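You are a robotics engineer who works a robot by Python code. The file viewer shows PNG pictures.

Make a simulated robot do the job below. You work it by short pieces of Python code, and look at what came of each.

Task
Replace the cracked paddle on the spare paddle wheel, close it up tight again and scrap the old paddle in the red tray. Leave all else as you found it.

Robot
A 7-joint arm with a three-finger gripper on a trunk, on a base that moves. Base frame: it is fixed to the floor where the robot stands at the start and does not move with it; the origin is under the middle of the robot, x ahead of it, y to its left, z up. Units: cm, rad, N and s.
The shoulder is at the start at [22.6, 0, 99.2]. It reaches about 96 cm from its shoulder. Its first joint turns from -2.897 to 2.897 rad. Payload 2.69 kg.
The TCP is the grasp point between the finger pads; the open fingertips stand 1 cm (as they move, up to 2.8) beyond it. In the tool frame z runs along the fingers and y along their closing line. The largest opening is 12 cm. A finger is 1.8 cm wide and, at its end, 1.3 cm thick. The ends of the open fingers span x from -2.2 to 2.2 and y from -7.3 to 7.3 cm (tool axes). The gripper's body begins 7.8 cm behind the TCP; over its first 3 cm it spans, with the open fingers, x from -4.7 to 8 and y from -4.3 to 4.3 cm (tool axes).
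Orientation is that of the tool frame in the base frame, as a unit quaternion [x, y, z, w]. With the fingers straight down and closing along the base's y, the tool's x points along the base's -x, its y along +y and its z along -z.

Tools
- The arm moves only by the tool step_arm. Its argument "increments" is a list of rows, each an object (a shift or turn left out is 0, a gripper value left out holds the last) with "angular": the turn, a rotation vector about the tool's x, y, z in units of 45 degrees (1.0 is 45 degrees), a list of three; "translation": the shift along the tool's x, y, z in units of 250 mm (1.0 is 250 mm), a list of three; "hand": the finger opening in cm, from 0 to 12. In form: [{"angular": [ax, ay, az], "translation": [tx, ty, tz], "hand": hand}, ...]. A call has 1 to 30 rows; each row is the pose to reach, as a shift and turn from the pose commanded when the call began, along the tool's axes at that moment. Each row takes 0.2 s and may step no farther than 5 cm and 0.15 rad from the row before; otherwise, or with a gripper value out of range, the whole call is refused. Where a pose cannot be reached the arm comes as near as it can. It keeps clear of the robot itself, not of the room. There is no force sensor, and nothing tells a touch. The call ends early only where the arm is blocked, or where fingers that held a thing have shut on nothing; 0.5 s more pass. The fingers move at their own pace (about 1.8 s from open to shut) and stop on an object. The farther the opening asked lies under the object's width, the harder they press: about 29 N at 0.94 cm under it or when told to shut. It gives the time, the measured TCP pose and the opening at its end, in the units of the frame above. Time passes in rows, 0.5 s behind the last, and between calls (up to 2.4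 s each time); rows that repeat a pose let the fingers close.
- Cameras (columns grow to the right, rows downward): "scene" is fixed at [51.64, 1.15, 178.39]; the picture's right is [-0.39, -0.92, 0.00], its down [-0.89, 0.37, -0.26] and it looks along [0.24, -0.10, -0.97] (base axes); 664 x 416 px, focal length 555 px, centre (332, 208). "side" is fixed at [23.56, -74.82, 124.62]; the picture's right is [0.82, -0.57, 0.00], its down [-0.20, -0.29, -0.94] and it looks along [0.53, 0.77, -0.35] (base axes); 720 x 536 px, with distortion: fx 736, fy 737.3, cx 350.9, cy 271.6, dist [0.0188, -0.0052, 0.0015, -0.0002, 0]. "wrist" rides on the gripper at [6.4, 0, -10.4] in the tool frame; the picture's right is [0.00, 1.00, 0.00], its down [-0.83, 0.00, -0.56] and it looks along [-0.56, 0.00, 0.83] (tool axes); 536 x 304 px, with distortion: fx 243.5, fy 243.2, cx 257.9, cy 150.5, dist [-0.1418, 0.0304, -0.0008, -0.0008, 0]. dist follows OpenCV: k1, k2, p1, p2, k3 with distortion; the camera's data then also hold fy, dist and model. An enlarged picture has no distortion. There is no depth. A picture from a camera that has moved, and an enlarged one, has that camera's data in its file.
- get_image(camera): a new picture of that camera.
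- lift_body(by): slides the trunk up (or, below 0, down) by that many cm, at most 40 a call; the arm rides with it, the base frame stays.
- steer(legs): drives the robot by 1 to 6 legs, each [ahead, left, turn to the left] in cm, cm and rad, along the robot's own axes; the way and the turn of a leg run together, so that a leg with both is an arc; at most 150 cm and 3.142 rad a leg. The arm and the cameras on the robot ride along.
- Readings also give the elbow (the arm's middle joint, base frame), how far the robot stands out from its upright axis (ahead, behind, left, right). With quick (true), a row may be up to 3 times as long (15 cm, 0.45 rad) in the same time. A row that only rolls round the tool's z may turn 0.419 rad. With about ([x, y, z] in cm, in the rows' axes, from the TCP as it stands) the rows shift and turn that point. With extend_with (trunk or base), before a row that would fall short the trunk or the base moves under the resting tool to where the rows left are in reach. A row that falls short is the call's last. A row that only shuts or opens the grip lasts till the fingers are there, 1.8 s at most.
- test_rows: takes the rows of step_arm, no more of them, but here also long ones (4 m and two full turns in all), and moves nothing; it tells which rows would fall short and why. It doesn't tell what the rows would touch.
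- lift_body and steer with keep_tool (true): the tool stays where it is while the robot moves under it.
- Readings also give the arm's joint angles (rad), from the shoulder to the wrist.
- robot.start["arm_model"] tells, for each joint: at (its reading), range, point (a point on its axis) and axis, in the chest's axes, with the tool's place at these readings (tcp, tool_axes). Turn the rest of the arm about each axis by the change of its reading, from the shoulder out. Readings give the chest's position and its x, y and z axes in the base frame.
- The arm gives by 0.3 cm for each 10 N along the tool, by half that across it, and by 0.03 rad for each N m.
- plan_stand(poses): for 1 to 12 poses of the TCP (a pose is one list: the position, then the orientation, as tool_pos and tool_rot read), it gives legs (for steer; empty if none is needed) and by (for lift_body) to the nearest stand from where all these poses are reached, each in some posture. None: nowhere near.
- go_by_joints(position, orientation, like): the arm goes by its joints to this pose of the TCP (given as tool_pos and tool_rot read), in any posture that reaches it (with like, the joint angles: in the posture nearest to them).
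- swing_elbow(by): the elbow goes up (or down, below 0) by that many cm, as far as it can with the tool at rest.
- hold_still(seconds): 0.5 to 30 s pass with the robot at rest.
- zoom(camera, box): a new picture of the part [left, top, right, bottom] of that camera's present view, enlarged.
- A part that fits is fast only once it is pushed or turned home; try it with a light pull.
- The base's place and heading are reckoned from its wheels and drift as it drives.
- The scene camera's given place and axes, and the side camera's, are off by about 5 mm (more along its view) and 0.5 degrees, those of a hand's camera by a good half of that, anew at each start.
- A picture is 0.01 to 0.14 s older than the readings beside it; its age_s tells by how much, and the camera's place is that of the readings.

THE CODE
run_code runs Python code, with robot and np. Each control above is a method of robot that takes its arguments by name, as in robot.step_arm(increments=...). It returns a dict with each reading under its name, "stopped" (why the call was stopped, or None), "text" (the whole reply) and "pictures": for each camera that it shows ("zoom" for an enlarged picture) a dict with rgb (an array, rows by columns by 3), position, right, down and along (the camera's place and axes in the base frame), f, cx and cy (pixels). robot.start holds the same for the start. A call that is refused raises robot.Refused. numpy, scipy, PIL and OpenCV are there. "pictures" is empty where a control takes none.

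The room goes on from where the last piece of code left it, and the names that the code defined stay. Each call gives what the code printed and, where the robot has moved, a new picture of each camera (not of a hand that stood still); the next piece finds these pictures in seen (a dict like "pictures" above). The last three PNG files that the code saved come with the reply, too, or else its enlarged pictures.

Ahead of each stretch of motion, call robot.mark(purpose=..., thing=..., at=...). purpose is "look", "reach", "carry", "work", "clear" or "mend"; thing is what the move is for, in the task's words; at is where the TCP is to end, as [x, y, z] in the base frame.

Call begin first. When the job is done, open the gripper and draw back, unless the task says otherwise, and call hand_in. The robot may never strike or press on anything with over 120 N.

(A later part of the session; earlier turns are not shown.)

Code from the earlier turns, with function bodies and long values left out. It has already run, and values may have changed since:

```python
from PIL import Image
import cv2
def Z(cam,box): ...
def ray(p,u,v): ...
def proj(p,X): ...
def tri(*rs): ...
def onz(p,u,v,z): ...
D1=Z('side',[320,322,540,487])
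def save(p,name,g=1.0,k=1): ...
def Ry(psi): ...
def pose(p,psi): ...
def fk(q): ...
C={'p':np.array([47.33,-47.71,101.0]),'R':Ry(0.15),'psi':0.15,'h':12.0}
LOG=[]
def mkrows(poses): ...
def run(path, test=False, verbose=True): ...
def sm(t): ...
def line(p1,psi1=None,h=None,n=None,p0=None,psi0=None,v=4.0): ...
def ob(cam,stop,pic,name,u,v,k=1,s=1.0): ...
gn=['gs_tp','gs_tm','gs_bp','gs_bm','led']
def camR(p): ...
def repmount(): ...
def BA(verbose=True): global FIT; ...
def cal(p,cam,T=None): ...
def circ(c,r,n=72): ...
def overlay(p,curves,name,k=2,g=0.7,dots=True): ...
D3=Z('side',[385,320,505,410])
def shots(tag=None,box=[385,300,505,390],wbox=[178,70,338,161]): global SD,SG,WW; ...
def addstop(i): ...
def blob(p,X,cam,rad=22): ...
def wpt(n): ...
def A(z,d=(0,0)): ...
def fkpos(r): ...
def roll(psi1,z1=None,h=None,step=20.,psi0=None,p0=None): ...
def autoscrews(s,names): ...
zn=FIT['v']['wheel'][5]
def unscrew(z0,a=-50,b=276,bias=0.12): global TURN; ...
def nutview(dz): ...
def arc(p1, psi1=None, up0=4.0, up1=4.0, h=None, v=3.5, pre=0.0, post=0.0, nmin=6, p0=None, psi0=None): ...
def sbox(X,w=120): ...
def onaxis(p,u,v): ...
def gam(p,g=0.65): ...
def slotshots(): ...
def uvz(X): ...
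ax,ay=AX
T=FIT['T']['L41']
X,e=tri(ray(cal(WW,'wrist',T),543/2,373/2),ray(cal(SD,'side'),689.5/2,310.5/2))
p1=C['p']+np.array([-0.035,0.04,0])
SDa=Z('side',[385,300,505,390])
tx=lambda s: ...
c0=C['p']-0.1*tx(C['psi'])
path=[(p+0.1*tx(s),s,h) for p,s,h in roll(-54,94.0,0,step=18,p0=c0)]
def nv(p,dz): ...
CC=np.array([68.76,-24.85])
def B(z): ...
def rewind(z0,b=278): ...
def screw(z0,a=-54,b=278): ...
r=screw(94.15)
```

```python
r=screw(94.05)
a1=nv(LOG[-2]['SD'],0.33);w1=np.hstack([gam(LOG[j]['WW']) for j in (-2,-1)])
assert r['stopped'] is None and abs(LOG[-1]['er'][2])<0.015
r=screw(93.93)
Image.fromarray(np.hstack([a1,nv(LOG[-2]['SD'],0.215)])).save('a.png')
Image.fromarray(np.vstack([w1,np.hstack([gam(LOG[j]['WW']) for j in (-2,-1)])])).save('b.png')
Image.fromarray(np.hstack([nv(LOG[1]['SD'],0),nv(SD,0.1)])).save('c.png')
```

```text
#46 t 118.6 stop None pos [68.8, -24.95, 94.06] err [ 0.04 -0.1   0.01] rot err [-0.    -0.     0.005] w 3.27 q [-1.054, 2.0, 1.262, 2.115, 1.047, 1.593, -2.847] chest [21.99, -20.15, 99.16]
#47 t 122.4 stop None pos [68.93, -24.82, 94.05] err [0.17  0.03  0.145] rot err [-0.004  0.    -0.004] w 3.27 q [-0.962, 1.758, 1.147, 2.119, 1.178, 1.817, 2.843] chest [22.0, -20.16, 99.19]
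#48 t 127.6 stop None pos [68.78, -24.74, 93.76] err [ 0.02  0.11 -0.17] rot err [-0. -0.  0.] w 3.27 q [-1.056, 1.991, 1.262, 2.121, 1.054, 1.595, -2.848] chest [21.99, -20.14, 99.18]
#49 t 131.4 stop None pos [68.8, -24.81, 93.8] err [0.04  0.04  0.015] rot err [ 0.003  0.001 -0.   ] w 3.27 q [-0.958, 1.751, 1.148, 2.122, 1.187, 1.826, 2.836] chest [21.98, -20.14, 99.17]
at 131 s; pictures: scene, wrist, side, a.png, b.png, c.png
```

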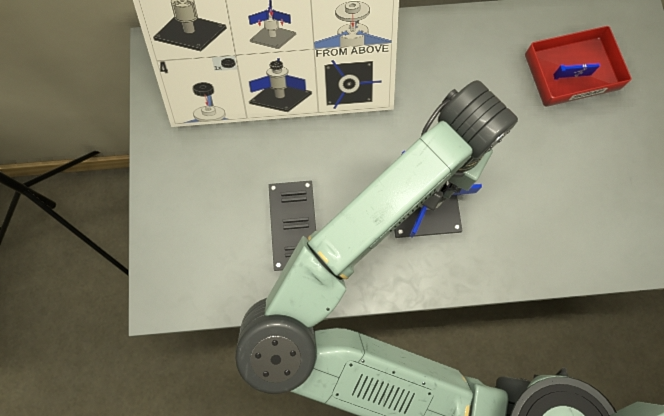

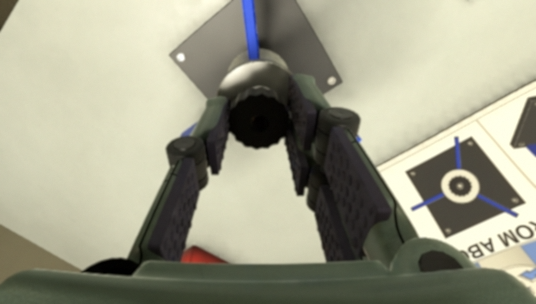

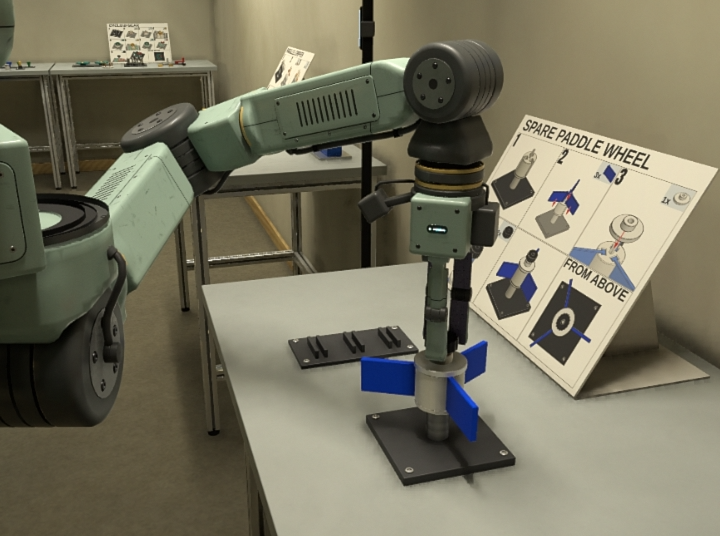

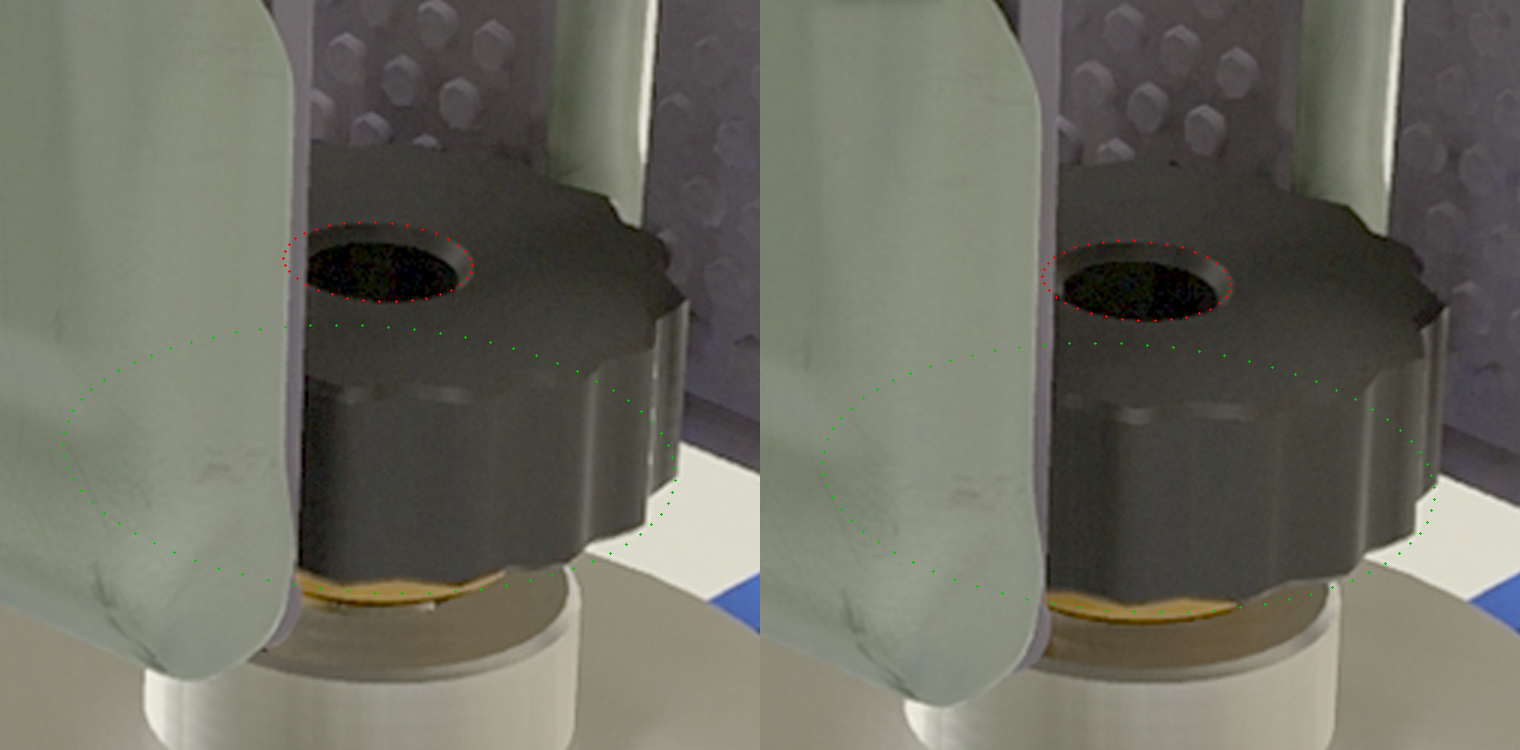

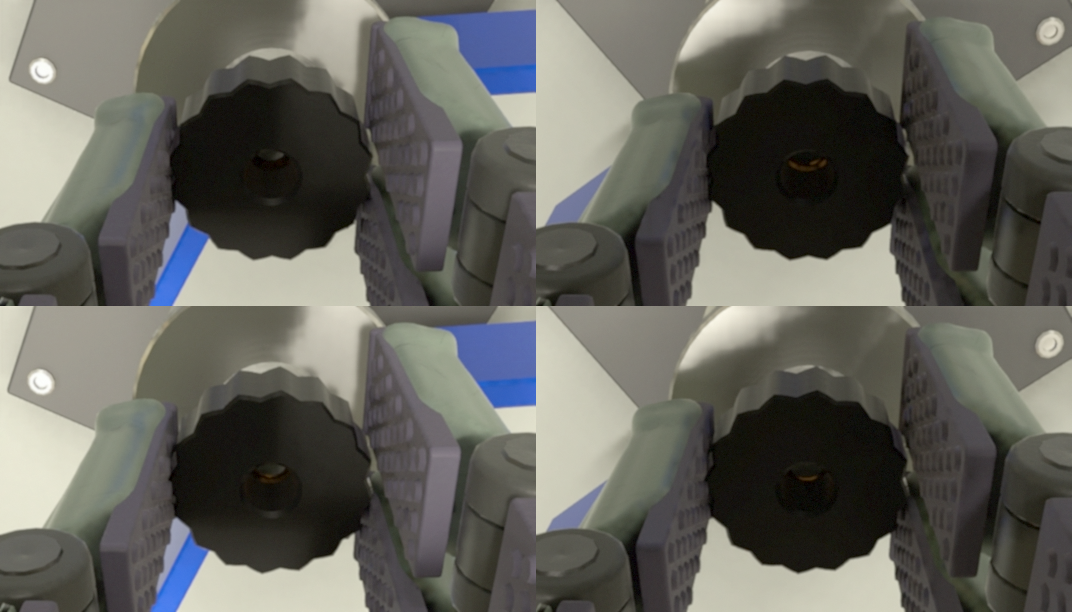

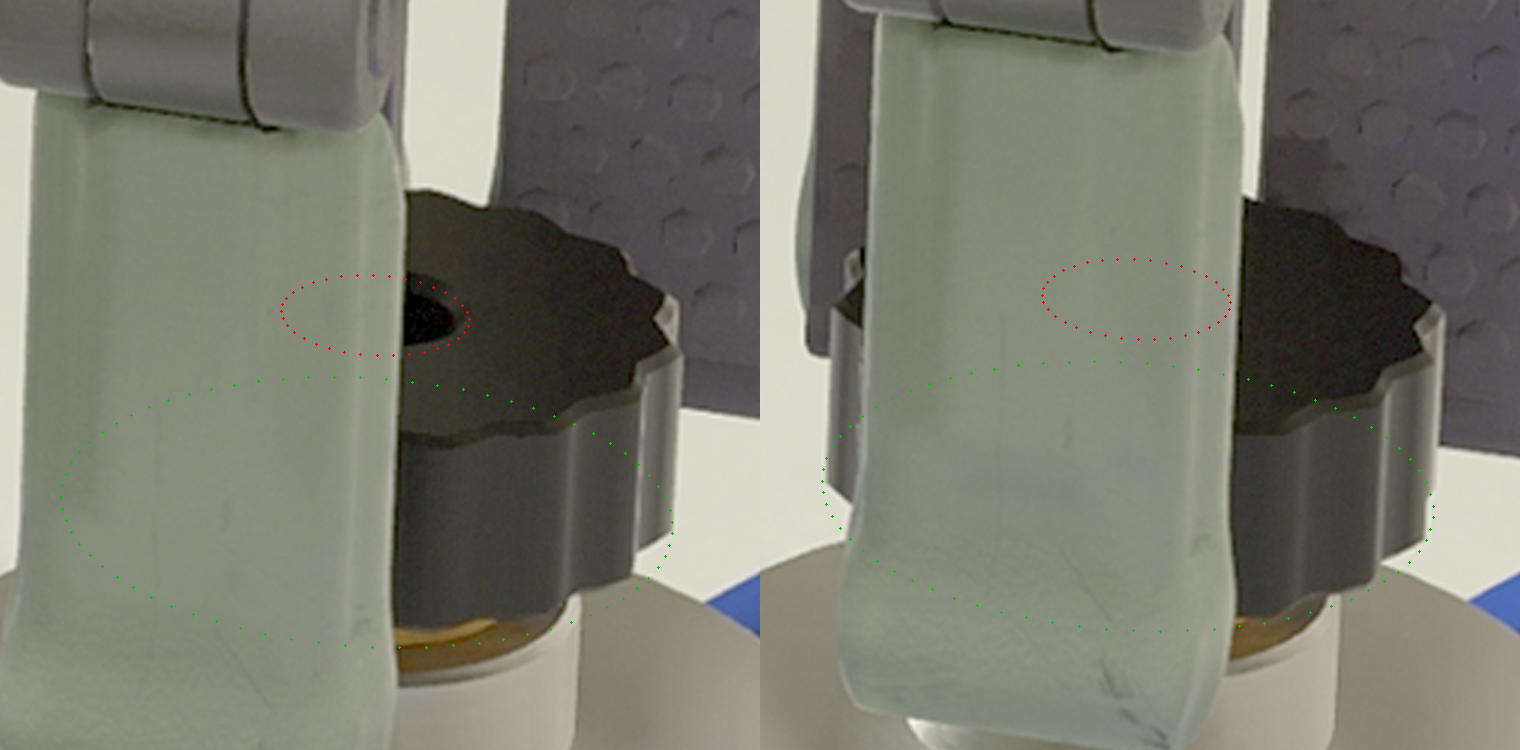

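```python
robot.mark(purpose='work',thing='knurled nut: screw it down tight',at=list(A(93.7)))
r=rewind(93.8)
def holebottom(p):
    # lower edge of the dark bore, as a height on the axis
    c=cal(p,'side');g=cv2.GaussianBlur(p['rgb'].astype(float).mean(2),(0,0),0.8)
    u,v=proj(c,[ax,ay,zn+0.25]);u=int(u)+2;v=int(v)
    prof=g[v-25:v+40,u-7:u+8].mean(1);k=np.argmin(cv2.GaussianBlur(prof[:,None],(0,0),3)[:,0])
    lo=prof[k-2:k+3].mean();hi=np.median(prof[k+13:k+22]);th=(lo+hi)/2
    j=k+np.argmax(prof[k:]>th);y=j-1+(th-prof[j-1])/(prof[j]-prof[j-1])+0.5+v-25
    return onaxis(c,u,y)[0][2]
h0=holebottom(D3)
for j,t in [(4,322),(6,648),(8,974),(10,1306)]: print(t,round(holebottom(LOG[j]['SD'])-h0,4),round(t/360*.125,4))
print('set on',holebottom(SDa)-h0)
for j in (44,46,48,50): d=holebottom(LOG[j]['SD'])-h0;print(j,round(d,4),round(d/.125*360))
Image.fromarray(np.hstack([nv(LOG[4]['SD'],0.13),nv(LOG[-1]['SD'],0.1)])).save('a.png');save(LOG[-1]['WW'],'b.png',k=2,g=.7)
```

```text
#50 t 136.3 stop None pos [68.96, -24.9, 93.82] err [ 0.2  -0.05  0.02] rot err [ 0.002 -0.004  0.003] w 3.32 q [-1.051, 1.981, 1.26, 2.126, 1.066, 1.597, -2.859] chest [22.0, -20.14, 99.22]
322 0.11 0.1118
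648 0.223 0.225
974 0.3385 0.3382
1306 0.4595 0.4535
set on 0.5027221570765761
44 0.3889 1120
46 0.2717 783
48 0.1565 451
50 0.0444 128
at 136 s; pictures: scene, wrist, side, a.png, b.png
```

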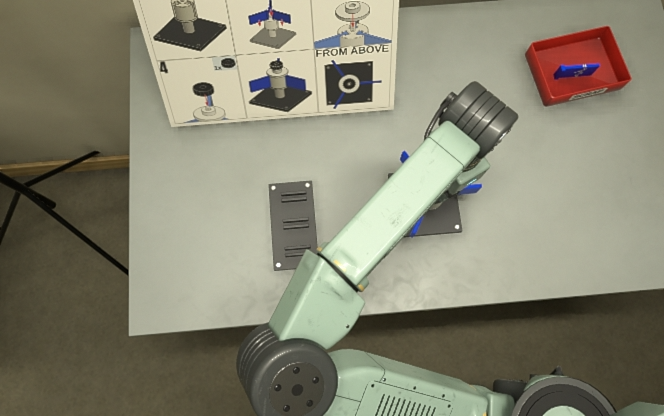

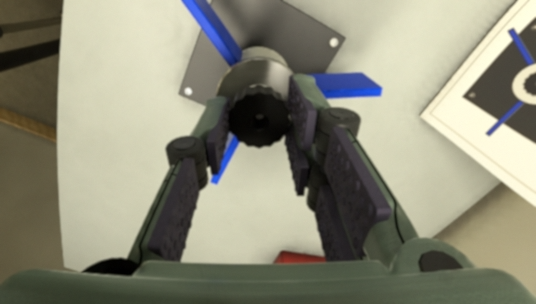

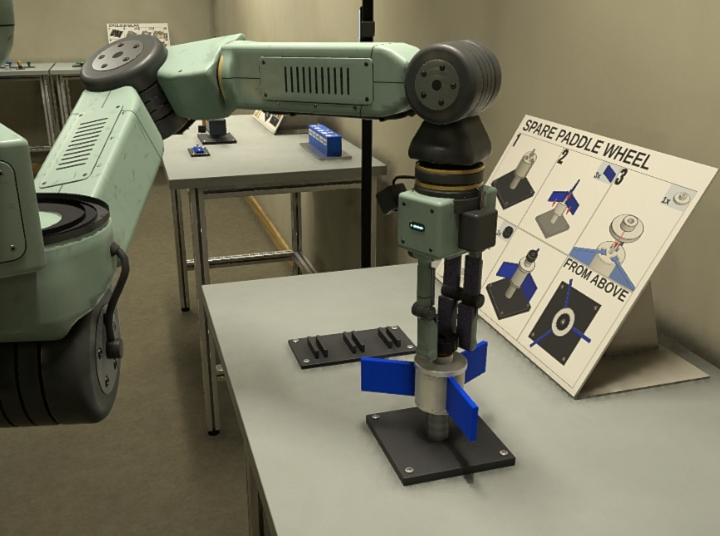

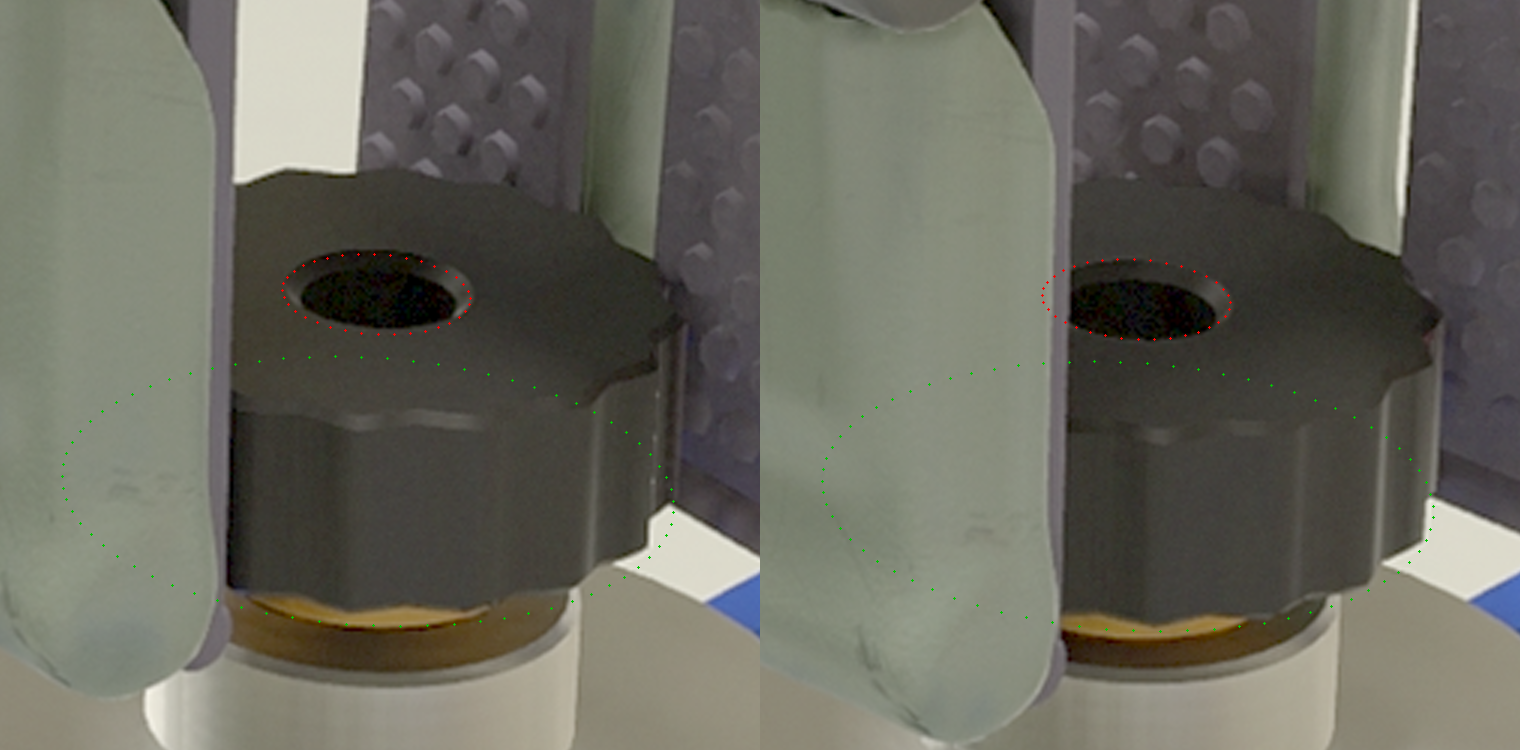

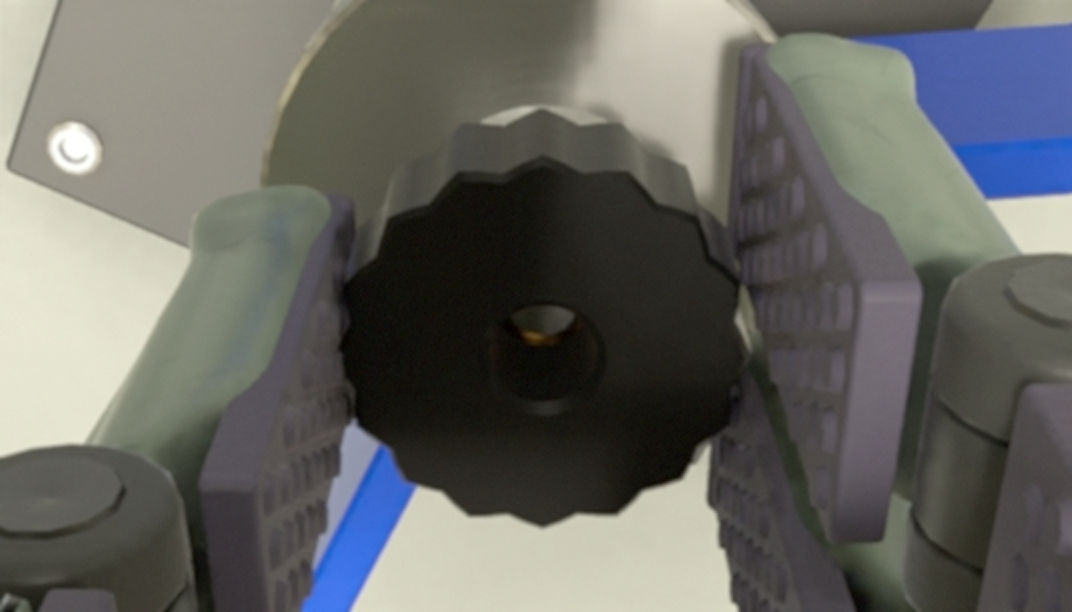

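```python
def lobes(p):
    c=cal(p,'wrist',(np.zeros(3),np.eye(3)));g=cv2.GaussianBlur(p['rgb'].astype(np.float32).mean(2),(0,0),0.7)
    th=np.radians(np.arange(135,225.1,1.0));rr=np.arange(1.3,2.1,0.005);out=[]
    for a in th:
        uv=proj(c,np.stack([rr*np.cos(a),rr*np.sin(a),1.42+0*rr],1))-0.5
        pr=cv2.remap(g,uv[:,0].astype(np.float32)[None],uv[:,1].astype(np.float32)[None],cv2.INTER_LINEAR)[0]
        out.append(rr[np.argmax(pr>pr[:20].mean()+30)])
    out=np.array(out);M=np.stack([0*th+1,np.cos(th),np.sin(th),np.cos(16*th),np.sin(16*th)],1);k=np.linalg.lstsq(M,out,rcond=None)[0]
    return np.degrees(np.arctan2(k[4],k[3]))/16,np.hypot(k[3],k[4])
print([(j,np.round(lobes(LOG[j]['WW']),2)) for j in (1,3,4,44,45,48,49,50)])
ps=[270,252,232,212,194,180,169,160,154,150]
r=run([(B(93.8-0.06*(278-s)/128),s,0) for s in ps]);shots();print(lobes(WW))
```

```text
[(1, array([-7.83,  0.03])), (3, array([-3.74,  0.05])), (4, array([-3.81,  0.05])), (44, array([-7.55,  0.04])), (45, array([-7.69,  0.04])), (48, array([4.9 , 0.05])), (49, array([4.78, 0.05])), (50, array([-0.68,  0.05]))]
#51 t 138.7 stop None pos [68.78, -24.77, 93.75] err [0.02 0.08 0.01] rot err [-0.002  0.001  0.004] w 3.32 q [-1.0, 1.836, 1.194, 2.124, 1.14, 1.733, -0.691] chest [22.02, -20.15, 99.18]
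(np.float64(-0.781768667519543), np.float64(0.042670372796938194))
at 139 s; pictures: scene, wrist, side, a.png, b.png
```

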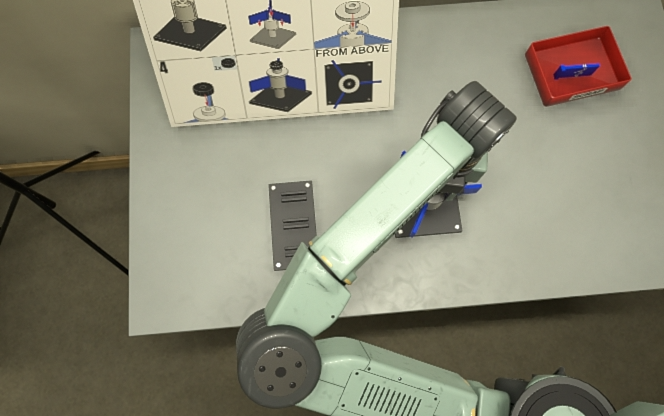

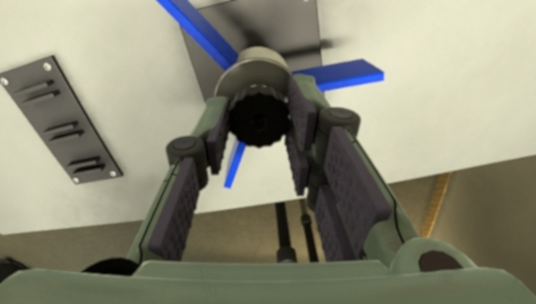

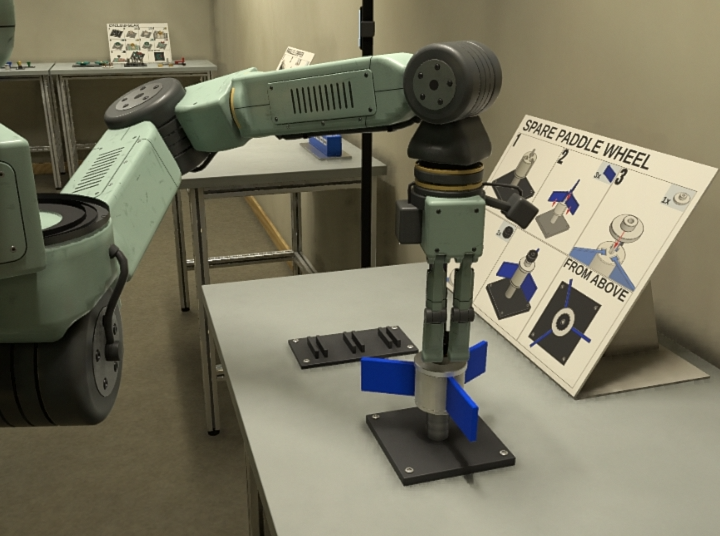

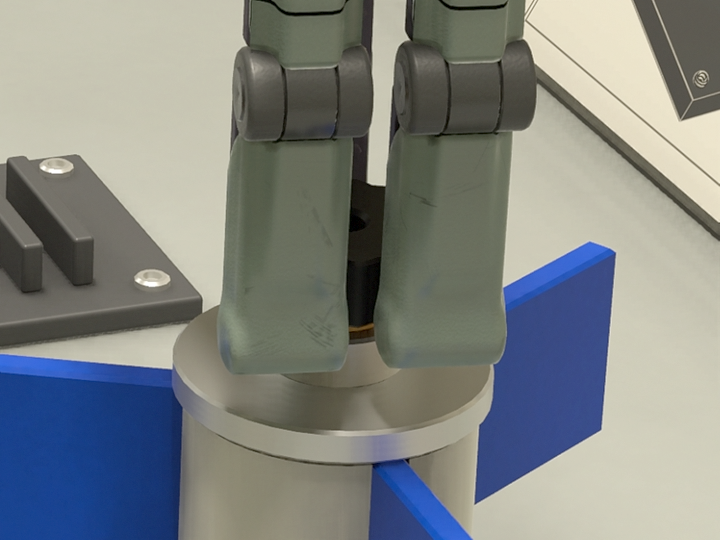

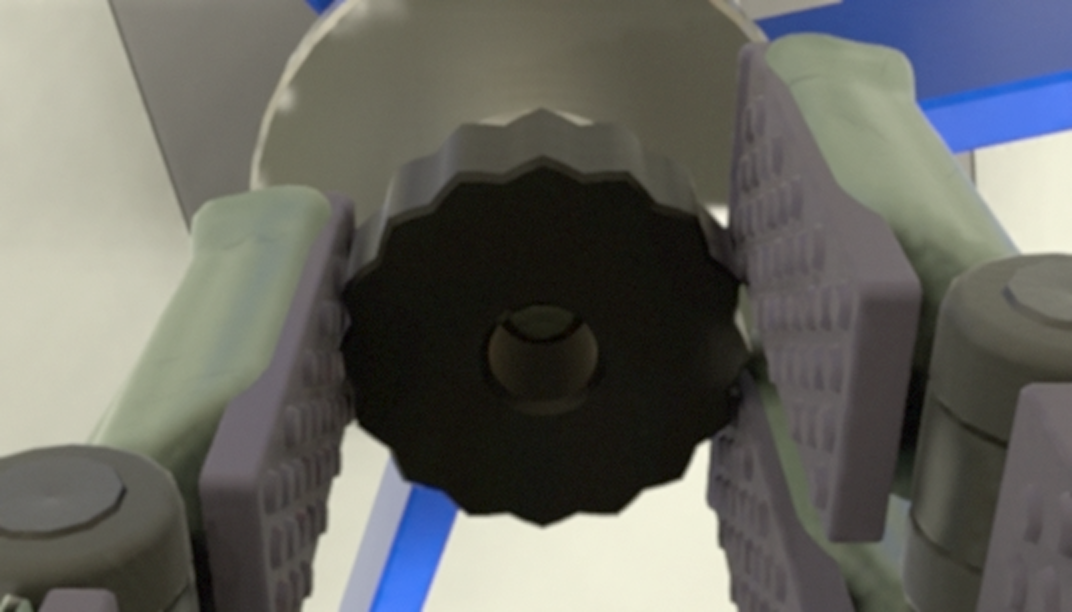

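```python
l0=lobes(WW)[0]
for k in range(4):
    s0=C['psi'];z=C['p'][2]
    r=run([(B(z-0.002*(j+1)),s0-d,0) for j,d in enumerate((5,13,18))]);shots()
    l=lobes(WW)[0];sl=(l0-l)%22.5;sl=sl-22.5 if sl>21 else sl
    print(C['psi'],'slip',round(sl,2),'lag',round(LOG[-1]['er'][2],4))
    if sl>1.5 or LOG[-1]['er'][2]>0.018 or r['stopped']: break
```

```text
#52 t 139.6 stop None pos [68.81, -24.77, 93.74] err [0.05  0.08  0.006] rot err [-0.002  0.005  0.017] w 3.32 q [-1.004, 1.848, 1.203, 2.124, 1.134, 1.721, -0.38] chest [22.06, -20.15, 99.19]
132 slip 0.31 lag 0.0169
#53 t 140.5 stop None pos [69.0, -24.95, 93.72] err [ 0.24  -0.1   -0.008] rot err [-0.004  0.001  0.023] w 3.32 q [-0.993, 1.827, 1.189, 2.122, 1.147, 1.742, -0.086] chest [22.13, -20.14, 99.05]
114 slip 7.63 lag 0.0231
at 140 s; pictures: scene, wrist, side, a.png, b.png
```

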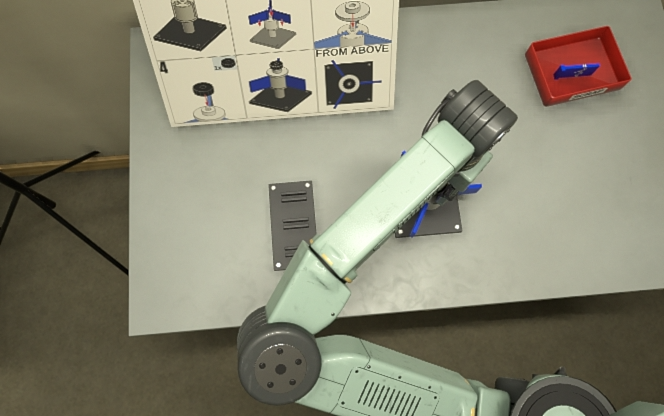

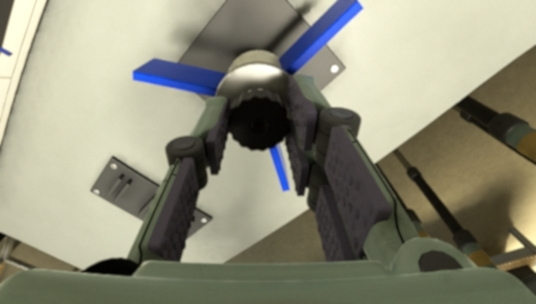

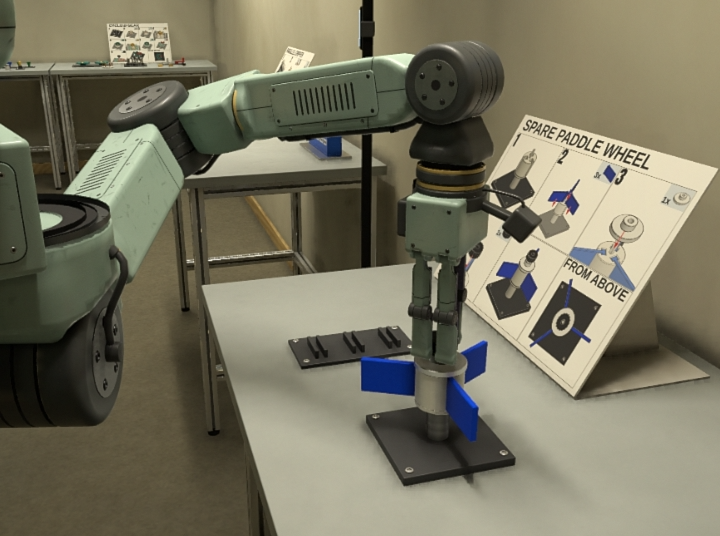

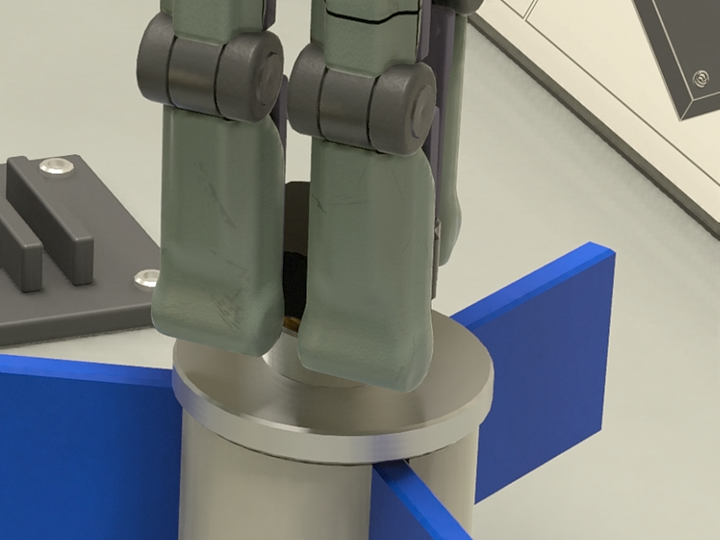

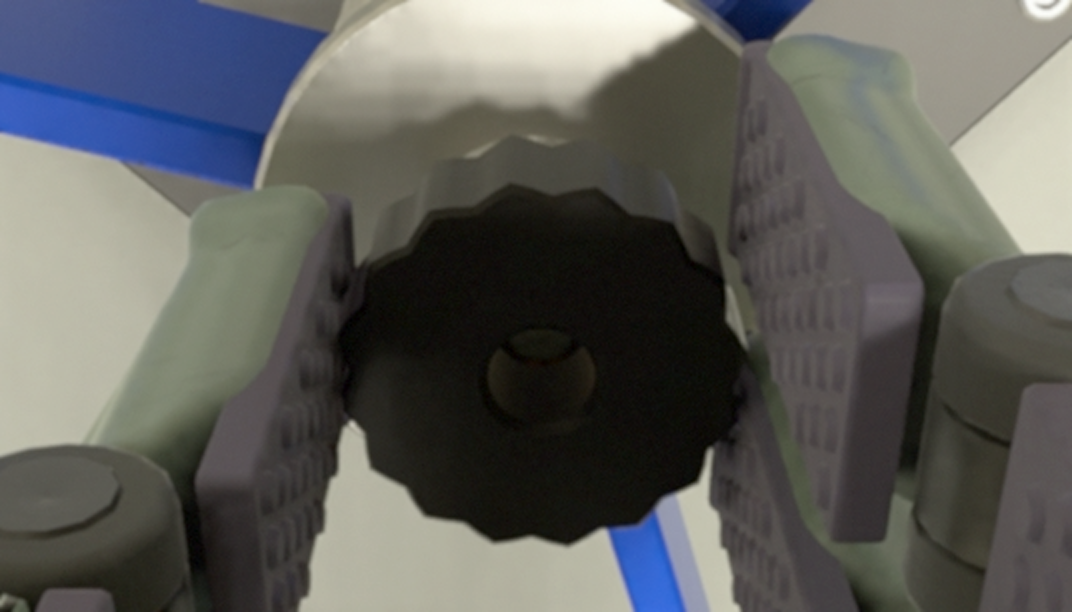

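```python
END=np.array([62.0,-36.0,104.0])
robot.mark(purpose='clear',thing='knurled nut of the closed paddle wheel',at=list(END))
p0=C['p'].copy();s0=C['psi']
path=[(p0,s0,5.0)]+[(p,s,12.0) for p,s,h in arc(END,s0,up0=5,up1=-1,pre=2.0,post=0,h=12)]
for p in path: print(p[0])
rt=run(path,test=True)
r=run(path)
DF=Z('side',[385,320,505,410]);print('nut height vs start',holebottom(DF)-h0)
Image.fromarray(np.hstack([gam(D3,.7),gam(DF,.7)])).save('a.png')
DG=Z('side',[320,322,540,487]);Image.fromarray(np.hstack([gam(D1,.8),gam(DG,.8)])).save('b.png')
TF=Z('scene',[500,15,660,115]);save(TF,'c.png')
```

```text
[ 68.76  -24.85   93.728]
[ 68.76  -24.85   93.979]
[ 68.76  -24.85   94.731]
[ 68.718 -24.919  96.403]
[ 67.688 -26.618  99.012]
[ 66.191 -29.087 100.686]
[ 64.587 -31.733 101.951]
[ 63.279 -33.89  102.838]
[ 62.466 -35.232 103.415]
[ 62.08  -35.868 103.792]
[ 62. -36. 104.]
every row is in reach
#54 t 143.4 stop None pos [61.92, -35.9, 104.07] err [-0.08  0.1   0.07] rot err [ 0.003  0.001 -0.001] w 12.02 q [-0.721, 2.039, 1.009, 2.025, 0.887, 1.805, -0.368] chest [22.11, -20.1, 99.05]
nut height vs start -0.0027523642594076136
at 143 s; pictures: scene, wrist, side, a.png, b.png, c.png
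```

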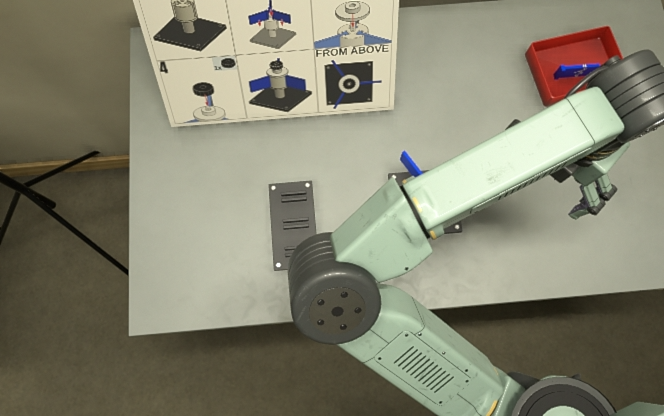

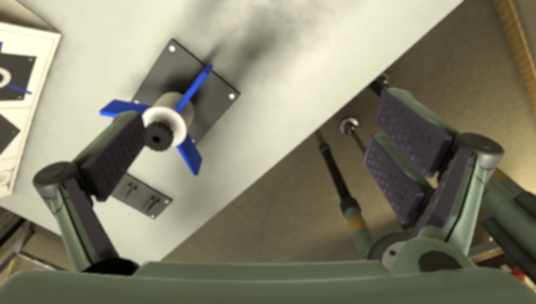

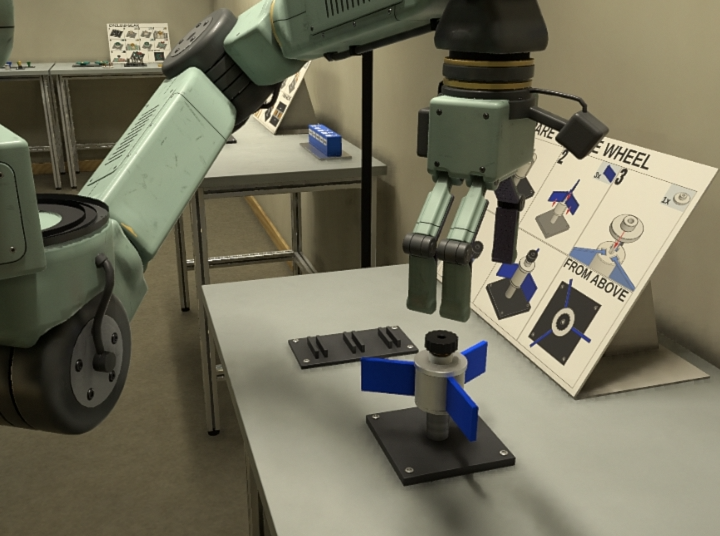

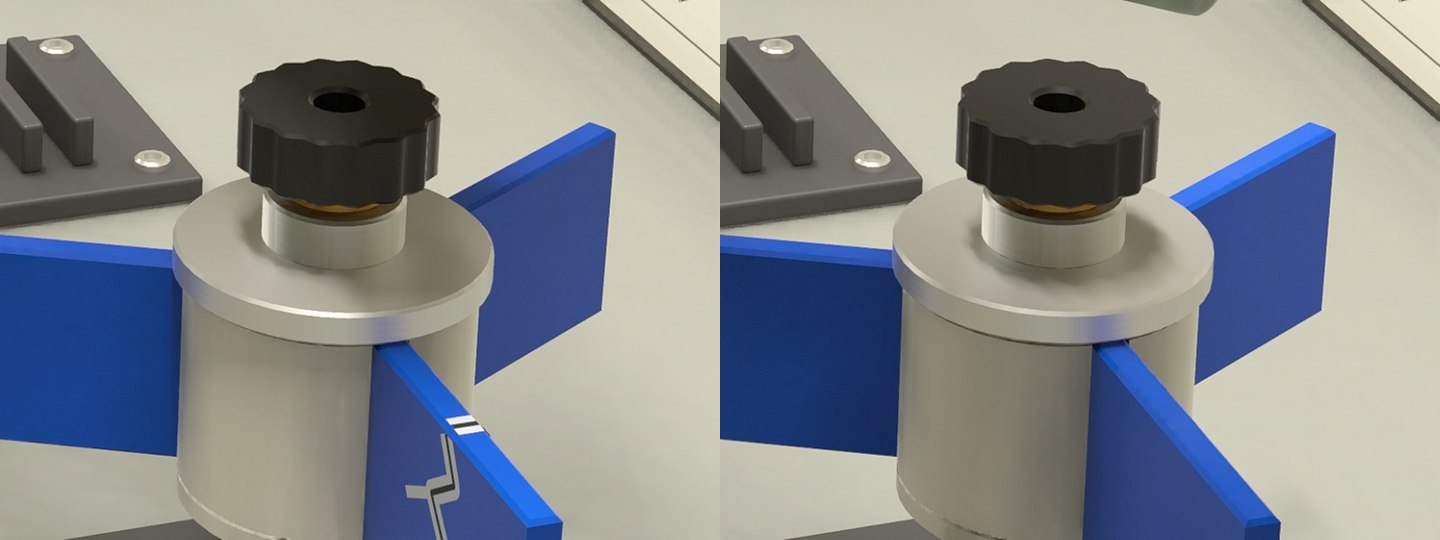

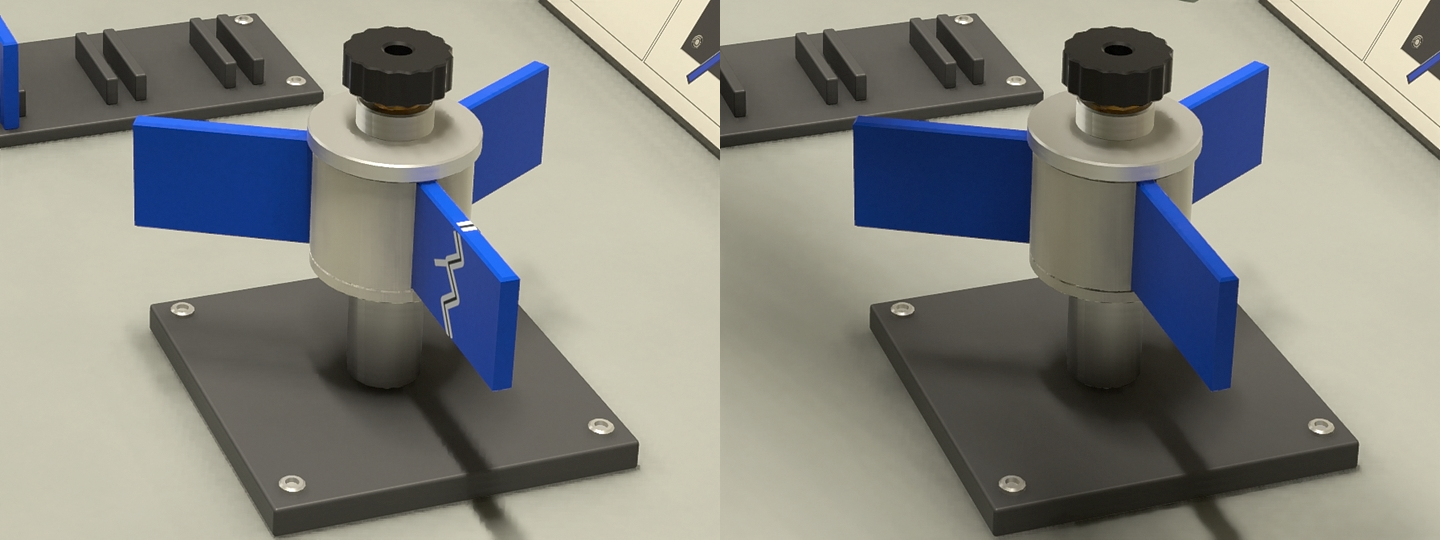

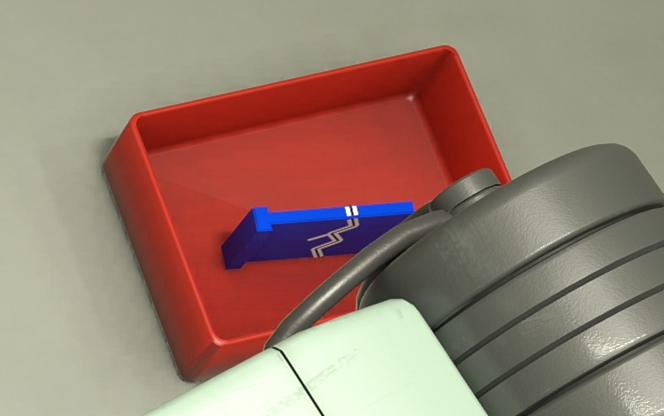

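Request:
hand_in()

```text
Handed in.
```

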